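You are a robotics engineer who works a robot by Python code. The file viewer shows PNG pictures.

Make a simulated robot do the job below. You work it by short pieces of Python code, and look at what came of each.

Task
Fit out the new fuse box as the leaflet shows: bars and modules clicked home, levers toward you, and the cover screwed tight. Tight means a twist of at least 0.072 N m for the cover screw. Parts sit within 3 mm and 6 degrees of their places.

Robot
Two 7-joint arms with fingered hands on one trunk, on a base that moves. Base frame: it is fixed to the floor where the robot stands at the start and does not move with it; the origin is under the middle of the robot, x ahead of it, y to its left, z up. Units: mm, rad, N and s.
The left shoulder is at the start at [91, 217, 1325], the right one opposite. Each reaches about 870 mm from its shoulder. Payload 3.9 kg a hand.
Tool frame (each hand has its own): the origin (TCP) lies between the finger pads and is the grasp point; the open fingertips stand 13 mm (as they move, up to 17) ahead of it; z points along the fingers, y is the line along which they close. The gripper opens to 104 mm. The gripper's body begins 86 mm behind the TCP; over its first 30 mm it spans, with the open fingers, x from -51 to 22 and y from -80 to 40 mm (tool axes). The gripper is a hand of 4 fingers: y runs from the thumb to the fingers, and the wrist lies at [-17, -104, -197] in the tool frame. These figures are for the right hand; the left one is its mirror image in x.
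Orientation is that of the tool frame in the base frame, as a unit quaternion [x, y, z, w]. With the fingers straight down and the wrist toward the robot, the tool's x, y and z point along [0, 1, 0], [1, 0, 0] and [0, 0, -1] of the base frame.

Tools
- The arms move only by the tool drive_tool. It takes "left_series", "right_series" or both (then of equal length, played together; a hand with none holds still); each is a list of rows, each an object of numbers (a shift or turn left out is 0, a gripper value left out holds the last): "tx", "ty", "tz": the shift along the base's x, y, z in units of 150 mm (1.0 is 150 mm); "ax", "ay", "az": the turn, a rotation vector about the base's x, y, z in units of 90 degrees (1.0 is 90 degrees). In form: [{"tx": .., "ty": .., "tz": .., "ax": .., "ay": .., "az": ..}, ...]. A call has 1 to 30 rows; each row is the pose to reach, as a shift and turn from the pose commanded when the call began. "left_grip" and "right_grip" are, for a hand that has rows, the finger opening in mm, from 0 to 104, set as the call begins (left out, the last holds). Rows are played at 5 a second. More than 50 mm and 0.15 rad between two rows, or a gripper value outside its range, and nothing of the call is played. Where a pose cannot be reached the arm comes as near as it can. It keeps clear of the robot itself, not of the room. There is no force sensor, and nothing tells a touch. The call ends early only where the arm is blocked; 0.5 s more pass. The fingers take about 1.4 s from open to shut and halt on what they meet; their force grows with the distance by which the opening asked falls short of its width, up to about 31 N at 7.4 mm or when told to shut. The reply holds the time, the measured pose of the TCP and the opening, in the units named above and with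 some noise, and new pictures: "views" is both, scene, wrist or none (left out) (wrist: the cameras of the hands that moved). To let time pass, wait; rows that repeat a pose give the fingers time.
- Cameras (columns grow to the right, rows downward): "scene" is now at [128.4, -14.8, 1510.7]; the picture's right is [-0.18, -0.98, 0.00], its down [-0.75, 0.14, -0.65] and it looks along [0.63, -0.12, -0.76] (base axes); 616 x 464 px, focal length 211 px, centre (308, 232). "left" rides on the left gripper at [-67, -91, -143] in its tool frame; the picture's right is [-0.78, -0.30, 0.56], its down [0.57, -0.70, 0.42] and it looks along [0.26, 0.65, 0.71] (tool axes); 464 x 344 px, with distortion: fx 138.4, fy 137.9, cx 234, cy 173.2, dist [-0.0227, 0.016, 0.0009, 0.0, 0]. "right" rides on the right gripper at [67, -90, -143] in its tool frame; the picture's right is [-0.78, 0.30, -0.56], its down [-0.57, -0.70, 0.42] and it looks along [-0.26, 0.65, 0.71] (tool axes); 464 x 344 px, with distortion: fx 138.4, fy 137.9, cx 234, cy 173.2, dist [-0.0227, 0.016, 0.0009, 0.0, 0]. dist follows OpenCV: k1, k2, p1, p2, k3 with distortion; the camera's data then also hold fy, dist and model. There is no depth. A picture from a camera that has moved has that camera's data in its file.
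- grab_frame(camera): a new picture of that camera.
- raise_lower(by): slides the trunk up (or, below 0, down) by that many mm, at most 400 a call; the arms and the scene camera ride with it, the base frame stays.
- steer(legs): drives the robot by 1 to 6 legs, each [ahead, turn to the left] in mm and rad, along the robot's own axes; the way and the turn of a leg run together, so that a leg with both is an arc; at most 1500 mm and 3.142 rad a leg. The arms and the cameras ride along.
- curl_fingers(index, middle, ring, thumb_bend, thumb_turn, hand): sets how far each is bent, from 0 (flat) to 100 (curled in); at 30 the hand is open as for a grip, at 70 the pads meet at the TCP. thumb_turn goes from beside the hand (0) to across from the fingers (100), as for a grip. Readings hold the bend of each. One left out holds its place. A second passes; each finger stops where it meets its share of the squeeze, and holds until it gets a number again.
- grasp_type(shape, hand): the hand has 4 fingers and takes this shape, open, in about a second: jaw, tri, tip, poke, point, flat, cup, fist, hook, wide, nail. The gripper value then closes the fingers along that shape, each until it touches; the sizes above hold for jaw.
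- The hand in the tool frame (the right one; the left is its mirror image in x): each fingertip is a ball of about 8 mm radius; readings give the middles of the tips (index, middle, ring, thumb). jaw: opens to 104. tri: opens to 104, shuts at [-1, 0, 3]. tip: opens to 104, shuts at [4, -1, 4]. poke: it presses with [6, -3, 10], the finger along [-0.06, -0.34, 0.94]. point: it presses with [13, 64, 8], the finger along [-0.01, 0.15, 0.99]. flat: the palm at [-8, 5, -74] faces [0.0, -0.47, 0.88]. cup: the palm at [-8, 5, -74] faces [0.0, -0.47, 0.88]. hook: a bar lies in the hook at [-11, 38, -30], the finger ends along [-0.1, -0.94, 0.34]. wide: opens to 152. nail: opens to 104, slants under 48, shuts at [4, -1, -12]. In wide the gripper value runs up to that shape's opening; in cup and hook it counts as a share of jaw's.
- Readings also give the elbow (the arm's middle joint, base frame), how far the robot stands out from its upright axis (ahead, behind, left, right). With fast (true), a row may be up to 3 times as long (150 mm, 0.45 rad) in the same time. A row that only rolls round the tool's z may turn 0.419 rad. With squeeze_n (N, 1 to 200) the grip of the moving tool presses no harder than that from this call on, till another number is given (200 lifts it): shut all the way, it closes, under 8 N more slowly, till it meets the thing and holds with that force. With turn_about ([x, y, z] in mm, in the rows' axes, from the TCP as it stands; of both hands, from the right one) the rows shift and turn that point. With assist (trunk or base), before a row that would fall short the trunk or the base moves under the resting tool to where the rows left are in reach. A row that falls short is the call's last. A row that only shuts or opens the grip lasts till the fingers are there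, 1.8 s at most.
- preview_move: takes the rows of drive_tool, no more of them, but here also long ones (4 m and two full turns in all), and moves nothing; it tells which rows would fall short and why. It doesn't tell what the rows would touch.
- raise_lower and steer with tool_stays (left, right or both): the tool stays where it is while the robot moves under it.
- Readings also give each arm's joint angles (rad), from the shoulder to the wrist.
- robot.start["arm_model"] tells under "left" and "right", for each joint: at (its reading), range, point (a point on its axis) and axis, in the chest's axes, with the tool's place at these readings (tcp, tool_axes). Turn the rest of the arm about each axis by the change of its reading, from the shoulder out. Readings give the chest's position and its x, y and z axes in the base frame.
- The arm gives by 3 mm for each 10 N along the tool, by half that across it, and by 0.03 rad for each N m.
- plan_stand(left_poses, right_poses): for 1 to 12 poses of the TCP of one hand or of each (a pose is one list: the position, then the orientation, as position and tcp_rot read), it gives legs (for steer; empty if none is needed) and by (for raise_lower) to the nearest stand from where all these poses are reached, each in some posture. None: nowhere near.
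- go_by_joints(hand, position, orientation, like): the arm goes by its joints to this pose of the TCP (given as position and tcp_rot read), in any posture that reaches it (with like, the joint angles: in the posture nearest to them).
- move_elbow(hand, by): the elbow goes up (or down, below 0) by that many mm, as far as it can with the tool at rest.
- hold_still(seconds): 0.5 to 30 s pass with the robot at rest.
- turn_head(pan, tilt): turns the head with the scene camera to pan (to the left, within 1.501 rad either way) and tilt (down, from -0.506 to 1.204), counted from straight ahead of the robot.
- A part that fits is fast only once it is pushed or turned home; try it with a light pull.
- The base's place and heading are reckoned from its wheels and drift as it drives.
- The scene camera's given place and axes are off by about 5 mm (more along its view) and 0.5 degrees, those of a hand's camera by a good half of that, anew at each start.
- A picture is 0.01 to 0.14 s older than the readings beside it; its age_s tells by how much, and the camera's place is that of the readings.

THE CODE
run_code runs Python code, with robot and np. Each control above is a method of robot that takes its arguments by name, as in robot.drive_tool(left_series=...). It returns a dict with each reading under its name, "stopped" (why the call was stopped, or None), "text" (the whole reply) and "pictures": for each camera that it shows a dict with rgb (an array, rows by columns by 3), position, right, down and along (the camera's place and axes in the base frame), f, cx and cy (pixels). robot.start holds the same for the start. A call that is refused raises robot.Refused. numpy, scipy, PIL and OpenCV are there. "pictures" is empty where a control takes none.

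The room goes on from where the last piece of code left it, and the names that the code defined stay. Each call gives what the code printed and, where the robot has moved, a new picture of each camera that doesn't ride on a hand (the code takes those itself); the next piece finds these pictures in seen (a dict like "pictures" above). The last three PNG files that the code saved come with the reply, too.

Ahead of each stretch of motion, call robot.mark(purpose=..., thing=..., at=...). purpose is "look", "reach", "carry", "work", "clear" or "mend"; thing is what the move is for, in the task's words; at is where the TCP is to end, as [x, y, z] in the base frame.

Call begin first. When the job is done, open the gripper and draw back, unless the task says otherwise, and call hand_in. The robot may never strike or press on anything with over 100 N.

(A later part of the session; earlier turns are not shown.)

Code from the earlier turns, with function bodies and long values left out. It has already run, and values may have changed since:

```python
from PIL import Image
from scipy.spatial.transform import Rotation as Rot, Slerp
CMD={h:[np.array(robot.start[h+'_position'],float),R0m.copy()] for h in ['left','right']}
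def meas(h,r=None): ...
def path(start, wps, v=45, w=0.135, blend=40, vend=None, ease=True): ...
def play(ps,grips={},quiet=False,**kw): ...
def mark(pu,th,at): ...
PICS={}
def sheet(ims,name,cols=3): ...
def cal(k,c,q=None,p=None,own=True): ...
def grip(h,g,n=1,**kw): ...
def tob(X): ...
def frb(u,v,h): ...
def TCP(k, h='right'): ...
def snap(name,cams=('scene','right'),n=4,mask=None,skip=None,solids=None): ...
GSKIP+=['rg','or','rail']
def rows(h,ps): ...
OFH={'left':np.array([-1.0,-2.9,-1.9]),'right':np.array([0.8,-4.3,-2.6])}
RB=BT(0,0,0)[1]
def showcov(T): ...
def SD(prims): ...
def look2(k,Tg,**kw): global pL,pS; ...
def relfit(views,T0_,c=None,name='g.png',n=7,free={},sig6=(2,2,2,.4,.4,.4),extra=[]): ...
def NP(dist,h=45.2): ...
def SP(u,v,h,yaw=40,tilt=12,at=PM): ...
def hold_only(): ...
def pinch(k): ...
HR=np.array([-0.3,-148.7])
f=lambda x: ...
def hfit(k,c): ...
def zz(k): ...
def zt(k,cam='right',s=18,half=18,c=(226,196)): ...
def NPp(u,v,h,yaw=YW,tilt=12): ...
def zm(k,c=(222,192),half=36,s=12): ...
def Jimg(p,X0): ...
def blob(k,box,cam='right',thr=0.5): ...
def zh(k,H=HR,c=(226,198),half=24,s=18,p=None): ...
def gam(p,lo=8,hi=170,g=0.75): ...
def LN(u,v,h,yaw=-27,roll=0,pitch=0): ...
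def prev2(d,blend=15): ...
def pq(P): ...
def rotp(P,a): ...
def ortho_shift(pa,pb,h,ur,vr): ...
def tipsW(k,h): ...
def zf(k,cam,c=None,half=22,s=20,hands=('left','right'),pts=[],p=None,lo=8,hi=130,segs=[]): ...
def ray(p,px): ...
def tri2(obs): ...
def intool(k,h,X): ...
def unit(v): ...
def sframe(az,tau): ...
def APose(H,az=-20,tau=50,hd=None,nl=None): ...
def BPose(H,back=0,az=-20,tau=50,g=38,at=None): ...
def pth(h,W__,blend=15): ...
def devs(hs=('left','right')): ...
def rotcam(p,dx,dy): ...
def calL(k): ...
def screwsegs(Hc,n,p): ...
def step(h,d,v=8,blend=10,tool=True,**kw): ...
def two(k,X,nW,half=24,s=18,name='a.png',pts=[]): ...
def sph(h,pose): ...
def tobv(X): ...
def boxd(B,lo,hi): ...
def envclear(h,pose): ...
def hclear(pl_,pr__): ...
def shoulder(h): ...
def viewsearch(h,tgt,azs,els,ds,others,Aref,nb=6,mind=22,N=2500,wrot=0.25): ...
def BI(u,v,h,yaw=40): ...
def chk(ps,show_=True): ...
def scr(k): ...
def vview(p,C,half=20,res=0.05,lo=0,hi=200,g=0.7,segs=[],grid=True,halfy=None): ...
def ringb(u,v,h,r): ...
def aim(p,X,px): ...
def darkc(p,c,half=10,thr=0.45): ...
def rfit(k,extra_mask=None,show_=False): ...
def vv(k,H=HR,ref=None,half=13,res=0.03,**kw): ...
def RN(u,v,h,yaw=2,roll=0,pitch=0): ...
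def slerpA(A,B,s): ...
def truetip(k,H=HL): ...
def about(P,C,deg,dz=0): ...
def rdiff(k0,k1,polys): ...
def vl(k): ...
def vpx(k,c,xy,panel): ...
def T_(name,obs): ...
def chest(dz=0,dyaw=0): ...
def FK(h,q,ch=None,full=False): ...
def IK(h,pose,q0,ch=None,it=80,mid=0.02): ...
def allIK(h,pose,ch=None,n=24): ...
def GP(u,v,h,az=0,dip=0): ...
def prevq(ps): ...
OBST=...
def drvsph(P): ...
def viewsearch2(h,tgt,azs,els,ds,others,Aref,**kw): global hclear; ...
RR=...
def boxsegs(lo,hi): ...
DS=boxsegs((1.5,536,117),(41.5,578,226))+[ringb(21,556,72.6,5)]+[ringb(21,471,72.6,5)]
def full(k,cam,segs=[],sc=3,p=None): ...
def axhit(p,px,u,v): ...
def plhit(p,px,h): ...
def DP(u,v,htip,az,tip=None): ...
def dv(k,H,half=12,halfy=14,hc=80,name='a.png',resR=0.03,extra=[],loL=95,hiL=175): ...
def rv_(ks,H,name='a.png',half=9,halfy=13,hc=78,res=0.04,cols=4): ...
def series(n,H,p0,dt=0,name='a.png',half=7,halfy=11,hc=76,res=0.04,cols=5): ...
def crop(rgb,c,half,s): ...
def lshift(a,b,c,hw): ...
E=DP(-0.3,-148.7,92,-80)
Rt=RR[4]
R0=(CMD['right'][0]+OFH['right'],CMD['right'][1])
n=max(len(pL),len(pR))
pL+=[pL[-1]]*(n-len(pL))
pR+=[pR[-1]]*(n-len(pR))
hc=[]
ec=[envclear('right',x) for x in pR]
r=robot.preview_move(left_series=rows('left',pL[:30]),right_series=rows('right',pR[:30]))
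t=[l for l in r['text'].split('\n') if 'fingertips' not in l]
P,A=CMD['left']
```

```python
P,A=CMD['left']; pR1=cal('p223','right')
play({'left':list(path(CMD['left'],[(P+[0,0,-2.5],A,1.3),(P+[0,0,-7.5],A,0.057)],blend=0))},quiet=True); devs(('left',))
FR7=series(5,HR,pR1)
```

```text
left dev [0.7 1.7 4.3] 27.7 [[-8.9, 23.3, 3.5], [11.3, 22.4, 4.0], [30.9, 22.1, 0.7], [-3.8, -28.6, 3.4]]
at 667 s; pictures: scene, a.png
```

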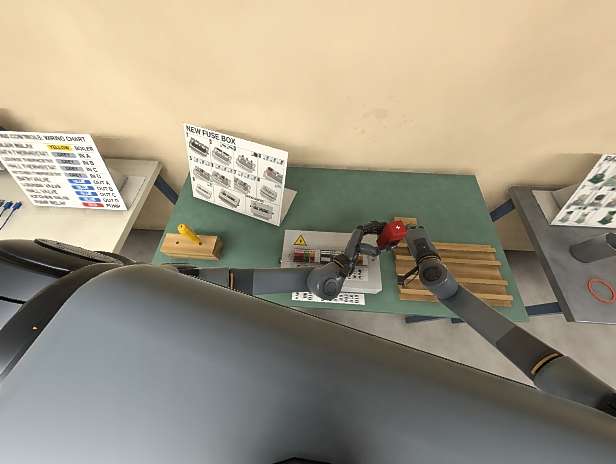

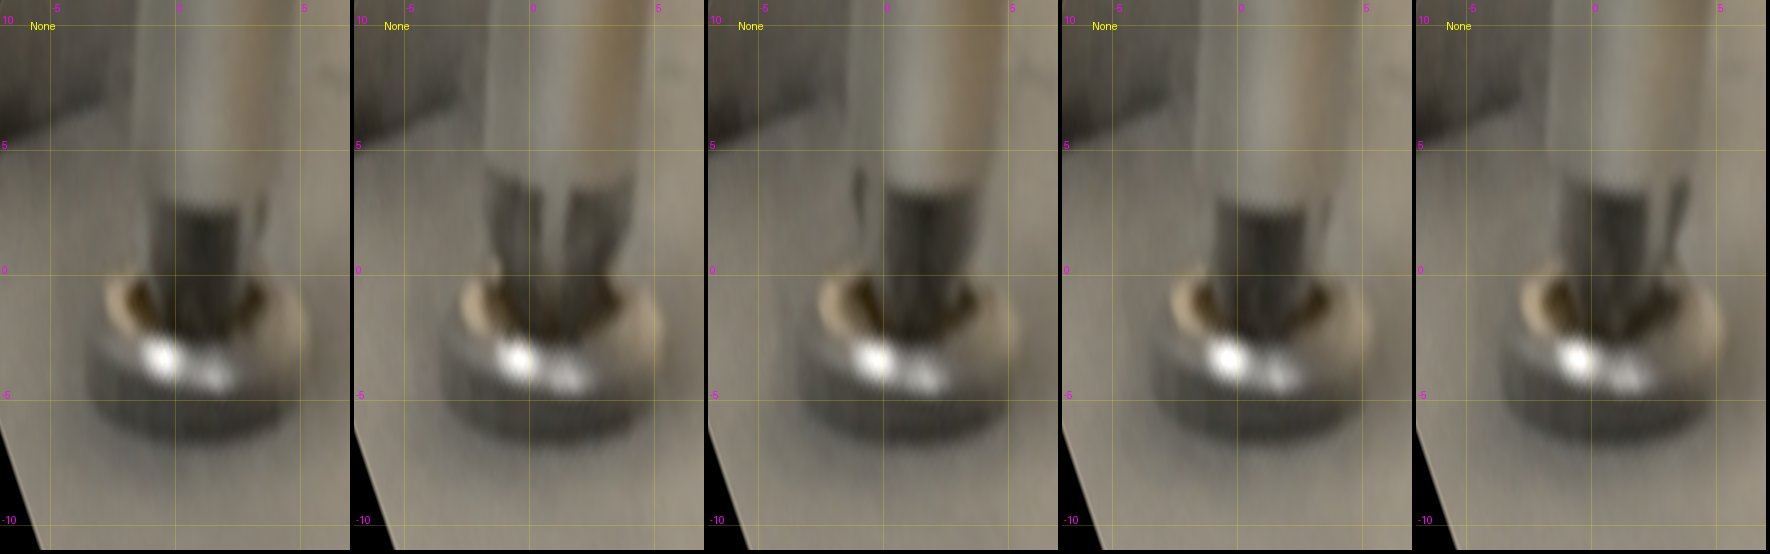

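```python
step('left',(0,0,-5.5),v=1.4,blend=0,tool=False,hold=8)
FR8=series(5,HR,pR1,name='b.png')
mark('clear','power screwdriver',CMD['left'][0]+np.array([0,0,22.]))
step('left',(0,0,22),v=7,tool=False)
snap('p224',cams=('scene','right','left'),n=2,skip=GSKIP+['cov','win']); dv('p224',HR,hc=80,resR=0.04)
```

```text
left dev [2.7 0.9 8.1] 28.4 [[-8.9, 23.3, 3.5], [11.3, 22.4, 4.0], [30.6, 21.0, 0.2], [-3.8, -28.6, 3.4]]
left dev [ 1.2  3.  -1.9] 28.0 [[-8.9, 23.3, 3.5], [11.3, 22.4, 4.0], [31.0, 21.7, 0.5], [-2.0, -29.4, 3.4]]
right cam [ -64.6 -216.1  135.3] dist 108.3 [[0.724, -0.69, 0.0], [0.352, 0.369, 0.86], [0.594, 0.622, -0.51]]
left cam [-107.3  -23.5  313.7] dist 286.0 [[-0.76, -0.65, 0.0], [0.531, -0.621, 0.576], [0.374, -0.438, -0.817]]
model tip [  10.  -148.    81.9] axis [-0.    0.01 -1.  ]
at 673 s; pictures: scene, b.png, a.png
```

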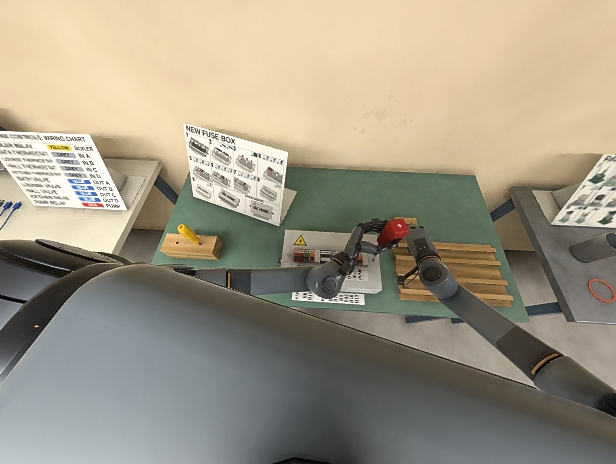

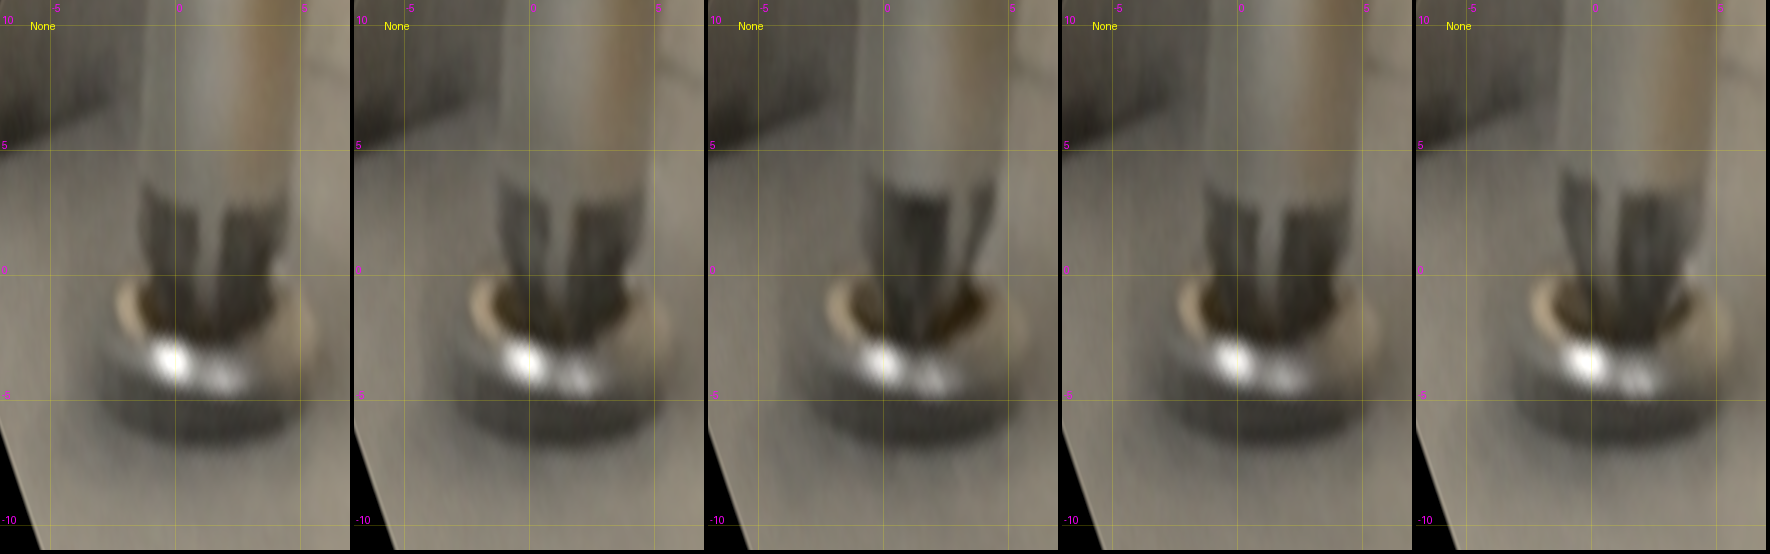

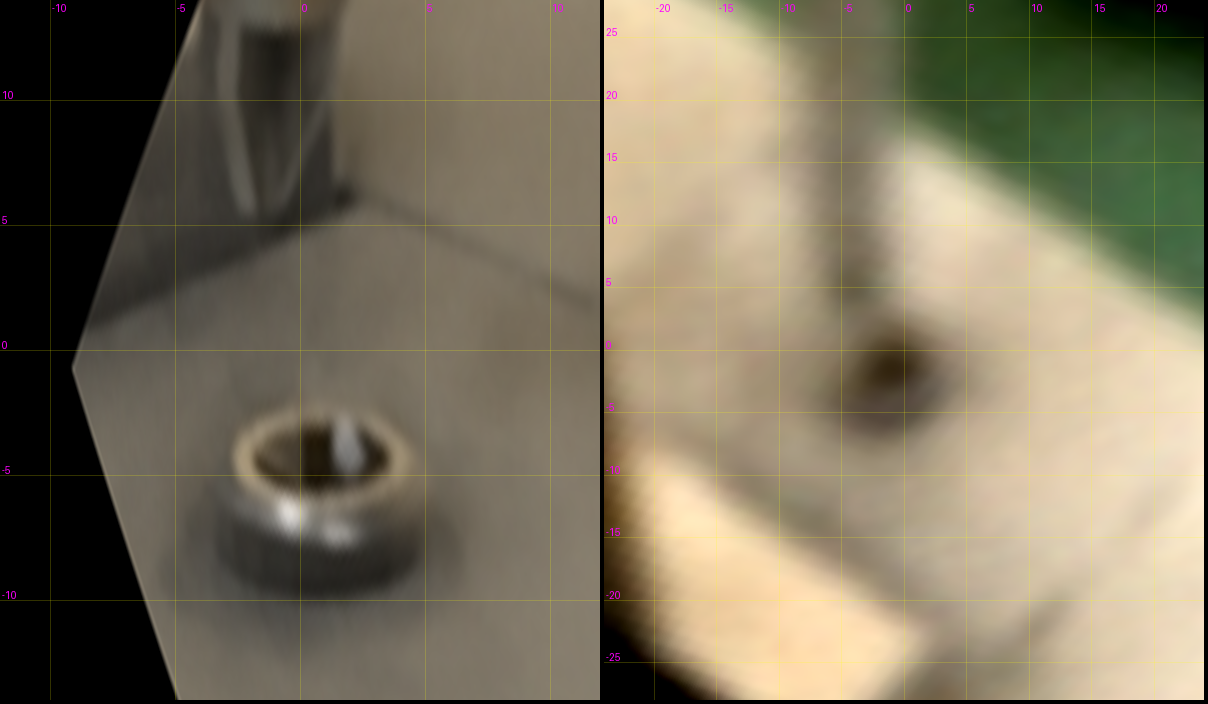

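```python
TIP=intool('p224','left',frb(0.4,-144.6,85)); ax=unit(TIP-np.array([0,-2.5,3.5])); print(TIP,ax)
Rc=Rot.from_rotvec(np.cross(ax,[1,0,0])).as_matrix()
def DQ(u,v,h,az): A=GP(0,0,0,az)[1]@Rc; return (frb(u,v,h)-A@TIP,A)
E=DQ(21.3,556,80,0); P,A=CMD['left']
pL=pth('left',[((P+OFH['left']+[0,0,34.],A),18),(DQ(-5,150,120,-58),45),(DQ(-45,410,115,-22),42),(DQ(-42,535,108,-4),35),(DQ(21.3,556,98,0),22),(E,9)],blend=18)
R0=(CMD['right'][0]+OFH['right'],CMD['right'][1])
pR=pth('right',[((R0[0]+RB@np.array([-40,-70,130.]),R0[1]),14)],blend=20)
n=max(len(pL),len(pR)); pL+=[pL[-1]]*(n-len(pL)); pR+=[pR[-1]]*(n-len(pR))
cl=[]
for P,A in pL:
    s=np.linspace(-0.3,1,45); S=np.array([tob(P+OFH['left']+A@(TIP*x)) for x in s]); cl.append(int(min((boxd(S,*o)-np.where(s<0.55,28,3)).min() for o in OBST)))
hc=[hclear(a_,b_) for a_,b_ in zip(pL,pR)]; print(n,cl,int(min(hc)))
ix=np.round(np.linspace(0,n-1,min(n,30))).astype(int)
r=robot.preview_move(left_series=rows('left',[pL[i] for i in ix]),right_series=rows('right',[pR[i] for i in ix])); t=[l for l in r['text'].split('\n') if 'fingertips' not in l]; print(t)
if t==['every row is in reach'] and min(hc)>15 and min(cl)>2:
    mark('carry','power screwdriver back to its block',E[0])
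    play({'left':pL,'right':pR},{'right':60}); devs()
    snap('p225',cams=('scene','right','left'),n=3,skip=GSKIP+['cov','win'])
    p=calL('p225'); im,axs=vview(p,frb(21.3,556,72.5),25,0.06,40,200,1.0,[],halfy=30); im.save('a.png'); print([x.round(2) for x in axs]); T=TCP('p225','left'); print(tob(T[0]+T[1]@TIP))
```

```text
[163.9  -9.5  -4.6] [ 1.   -0.04 -0.05]
25 [20, 32, 28, 26, 26, 26, 26, 25, 27, 45, 64, 97, 114, 90, 57, 32, 22, 21, 29, 31, 26, 23, 17, 8, 4] 98
['every row is in reach']
left t 679.0 pos [ 504.1  452.9 1084.1] err [-0.55 -0.06 -0.47] roterr [0.15 0.01 0.4 ] grip 27.9 q [-0.632, 1.312, -0.752, 1.662, -1.03, -1.587, -1.899] elb [199.9, 410.7, 1366.1]
right t 679.0 pos [ 637.1 -448.7 1050.9] err [-0.29 -2.29 -1.19] roterr [-0.44 -0.18  0.06] grip 60.0 q [-0.033, 1.386, -0.763, 1.862, -1.124, -0.363, 1.918] elb [194.7, -590.7, 1357.2]
left dev [0.8 1.9 0.2] 27.9 [[-8.9, 23.3, 3.5], [10.5, 21.6, 3.7], [30.9, 21.6, -0.4], [-3.5, -29.3, 3.3]]
right dev [-0.1  0.3  1.2] 60.0 [[10.6, 38.6, 3.9], [-10.9, 37.7, 4.4], [-29.7, -6.9, -54.1], [0.1, -38.2, 3.2]]
[array([ 0.53, -0.85,  0.  ]), array([0.67, 0.42, 0.62]), array([ 0.52,  0.33, -0.79])]
[ 21.52 558.3   79.87]
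at 679 s; pictures: scene, a.png
```

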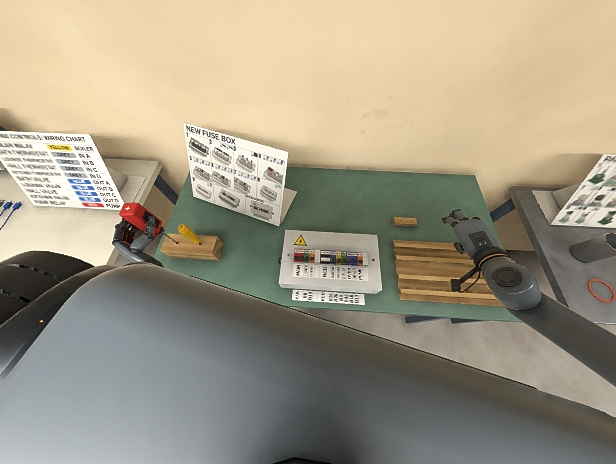

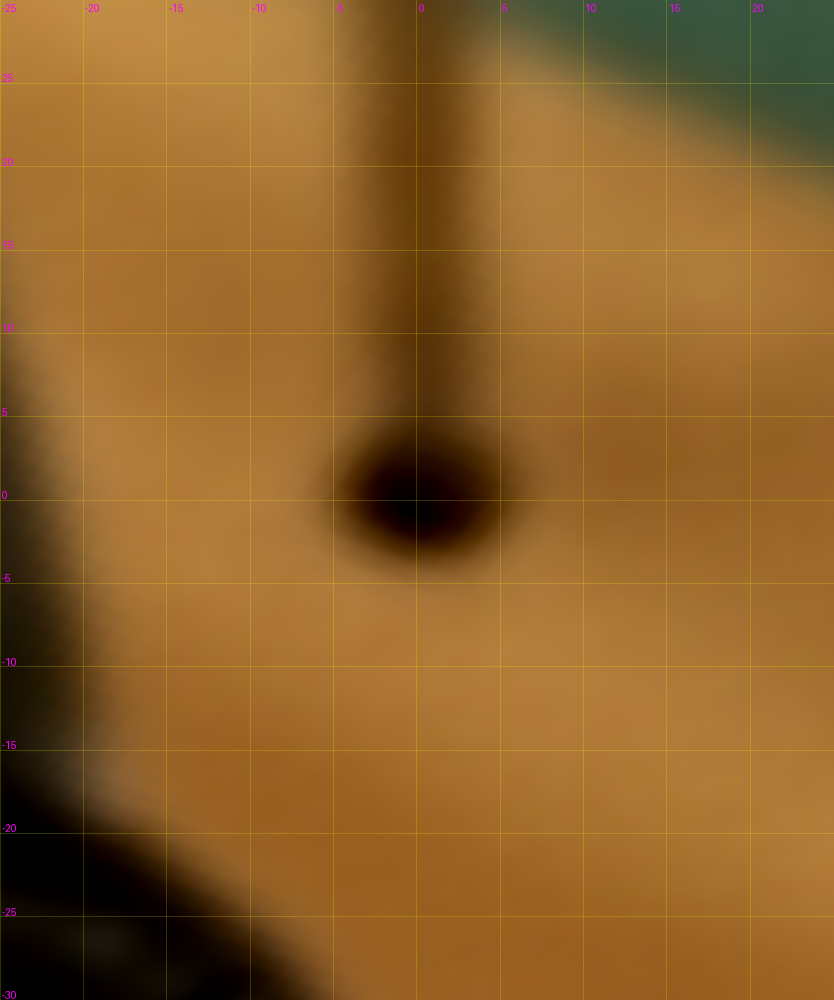

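```python
dz=lambda: (tob(meas('left')[0])-tob(CMD['left'][0]+OFH['left']))[2]
step('left',(0,-0.7,-16),v=6,tool=False)
snap('p226',cams=('scene','right','left'),n=1,skip=GSKIP+['cov','win'])
sh=lshift(PICS['p225']['left']['rgb'],PICS['p226']['left']['rgb'],(256,170),9); print(sh)
if dz()<2.2 and np.abs(sh[0]).max()<1.5:
    P,A=CMD['left']
    play({'left':list(path(CMD['left'],[(P+[0,0,-48.],A,12),(P+[0,0,-58.],A,4)],blend=10))},quiet=True); devs(('left',))
snap('p227',cams=('scene','right','left'),n=2,skip=GSKIP+['cov','win'])
sheet([crop(PICS[k]['left']['rgb'],(222,210),66,6) for k in('p215','p227')],'a.png',2)
```

```text
left dev [0.  2.1 0. ] 27.9 [[-8.9, 23.3, 3.5], [10.5, 21.6, 3.7], [30.9, 21.6, -0.4], [-3.5, -29.3, 3.3]]
(array([-0.09,  0.  ], dtype=float32), 0.997)
left dev [ 1.9  2.3 -0.3] 28.2 [[-8.9, 23.3, 3.5], [10.8, 22.6, 4.2], [30.9, 21.6, -0.4], [-4.0, -28.6, 3.0]]
at 682 s; pictures: scene, a.png
```

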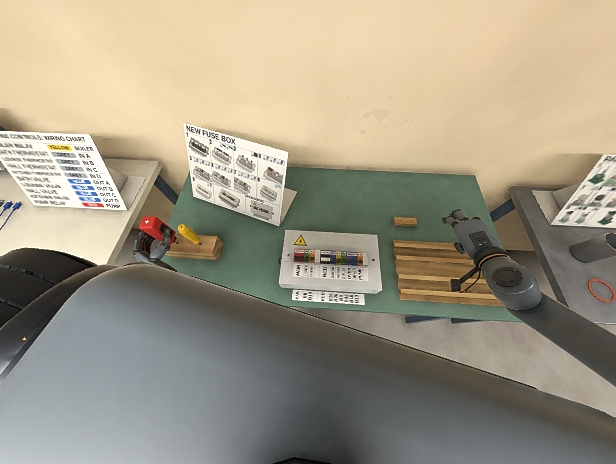

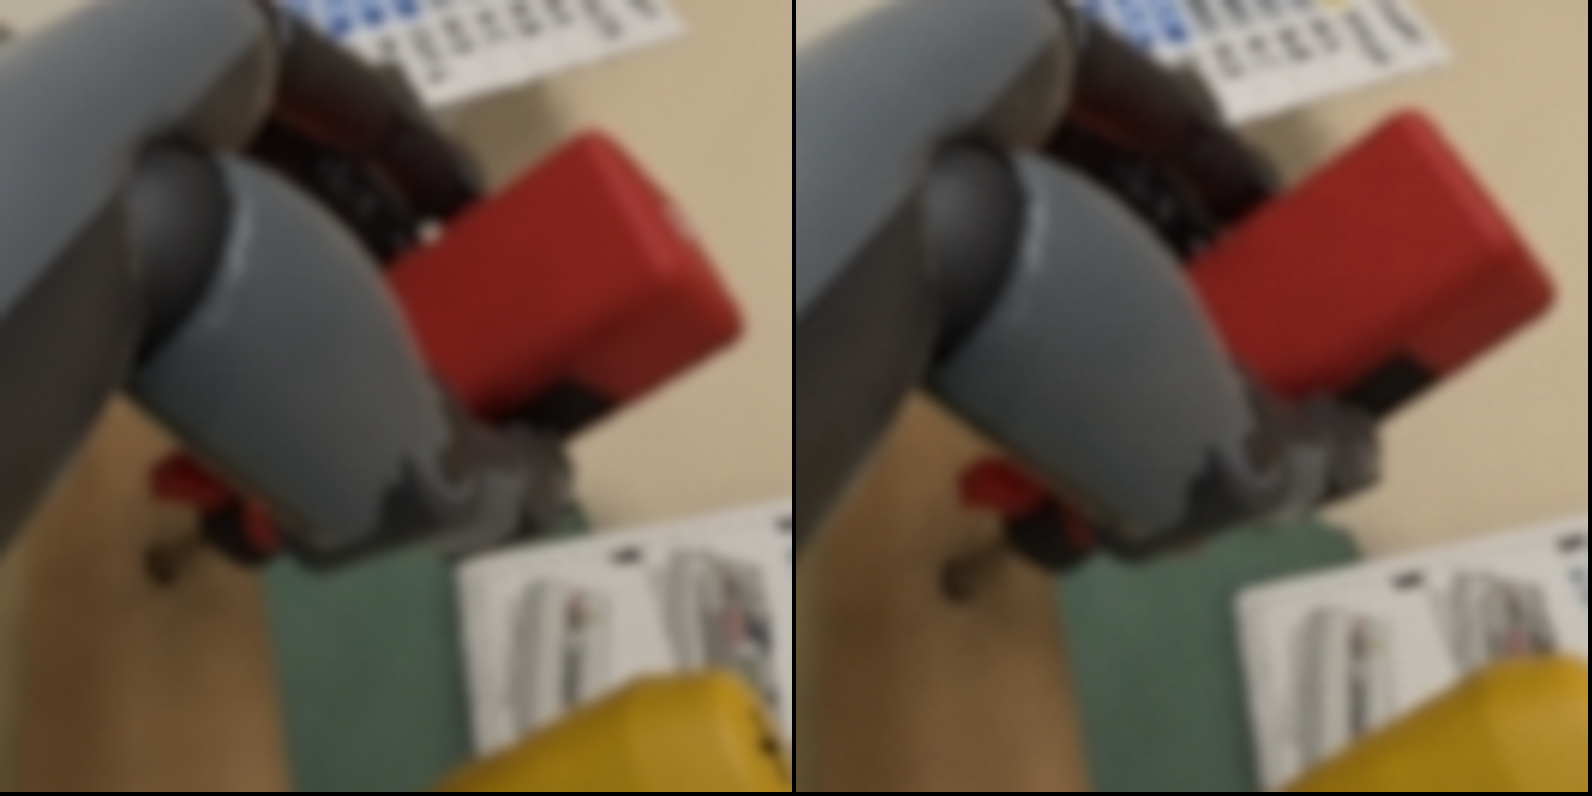

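```python
step('left',(0,0,-2),v=2,tool=False)
P,A=CMD['left']; Q=P+RB@np.array([-125,0,70.])
mark('clear','power screwdriver',Q)
grip('left',69,1)
pL=list(path(CMD['left'],[(P+RB@np.array([-60,0,6.]),A,16),(Q,A,25)],blend=15))
r=robot.preview_move(left_series=rows('left',pL)); t=[l for l in r['text'].split('\n') if 'fingertips' not in l]; print(t)
if t!=['every row is in reach']: pL=list(path(CMD['left'],[(P+RB@np.array([-95,0,8.]),A,18)],blend=15))
play({'left':pL}); devs()
snap('p228',cams=('scene','right','left'),n=3,skip=GSKIP+['cov','win'])
full('p228','left',DS,sc=2).save('a.png')
Image.fromarray(PICS['p228']['scene']['rgb'][190:330,130:430]).resize((1500,700),Image.BICUBIC).save('b.png')
```

```text
left dev [1.5 2.4 1.5] 28.2 [[-8.9, 23.3, 3.5], [10.8, 22.6, 4.2], [30.9, 21.6, -0.4], [-4.0, -28.6, 3.0]]
left t 683.9 pos [ 503.8  452.8 1008.7] err [-0.92  0.53  0.13] roterr [0.15 0.01 0.4 ] grip 70.9 q [-0.464, 1.077, -0.852, 1.337, -1.121, -1.524, -1.838] elb [202.7, 378.3, 1293.0]
['every row is in reach']
left t 686.2 pos [ 379.   437.2 1077.7] err [-1.51 -1.09 -0.87] roterr [0.15 0.01 0.4 ] grip 70.4 q [-0.833, 1.267, -0.824, 1.658, -1.147, -1.766, -1.747] elb [159.6, 400.3, 1378.4]
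left dev [-0.3  1.  -0.2] 70.4 [[-10.6, 42.1, 3.4], [11.2, 42.2, 4.1], [32.6, 42.3, 0.5], [-0.9, -43.2, 3.3]]
right dev [ 0.6 -0.9  0.9] 60.0 [[10.6, 38.6, 3.9], [-10.9, 37.7, 4.4], [-29.7, -6.9, -54.1], [0.1, -38.2, 3.2]]
at 686 s; pictures: scene, a.png, b.png
```

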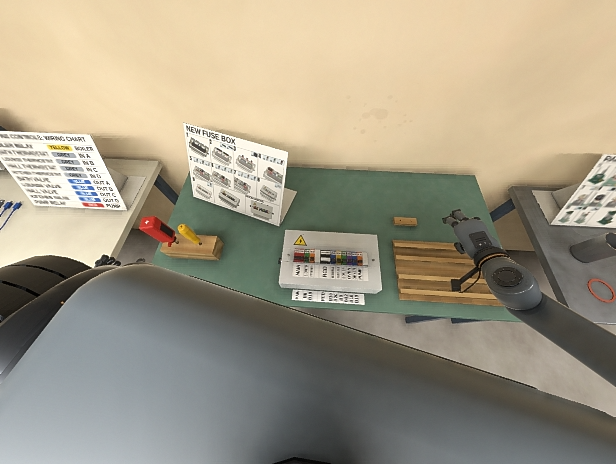

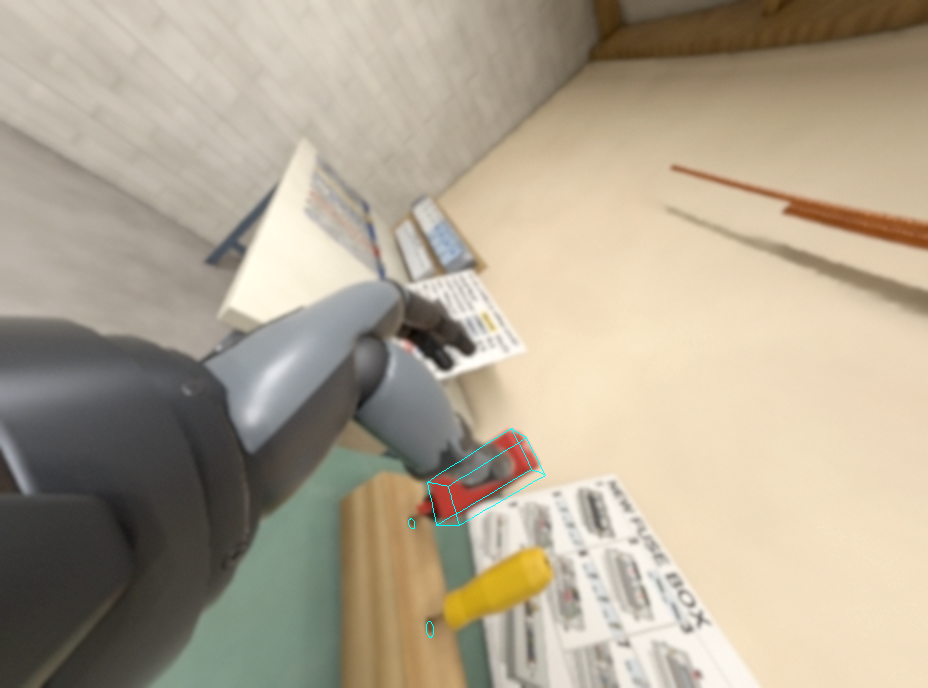

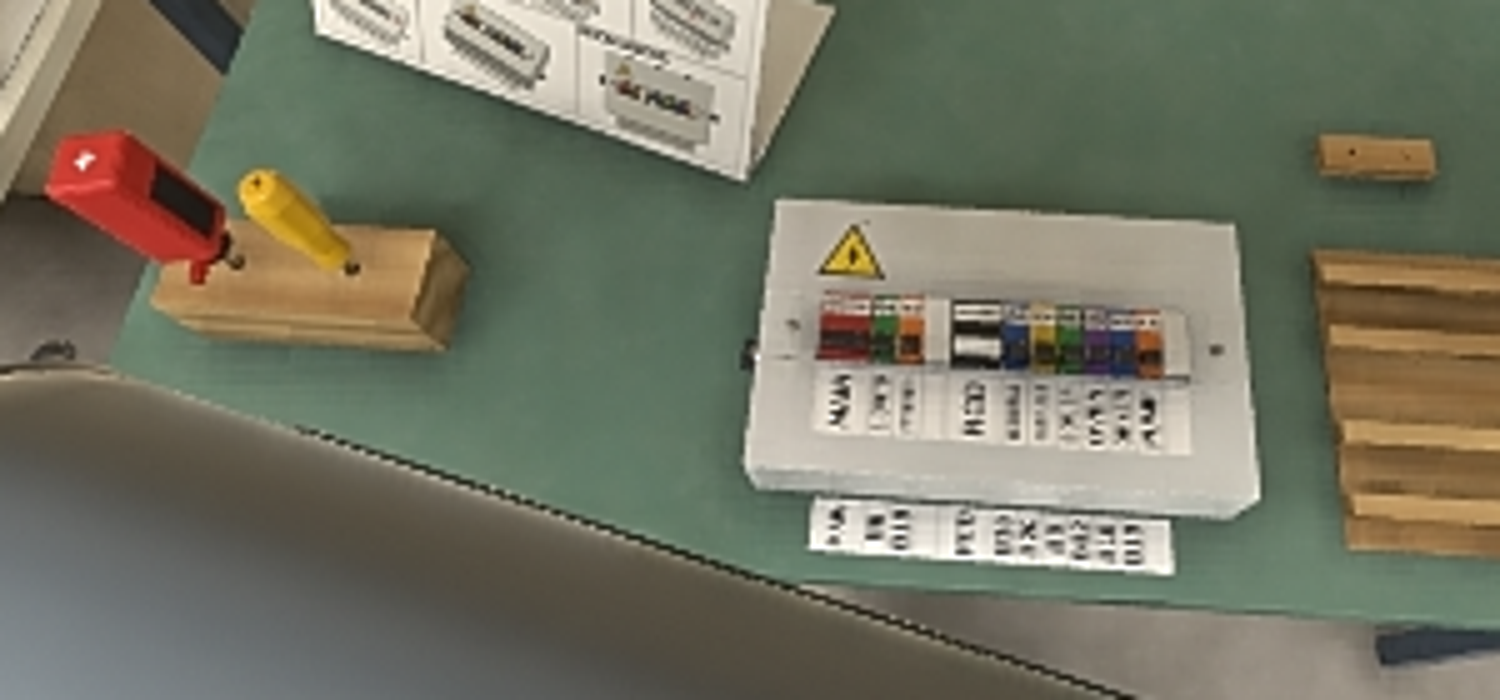

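Request:
hand_in()

```text
Handed in.
```

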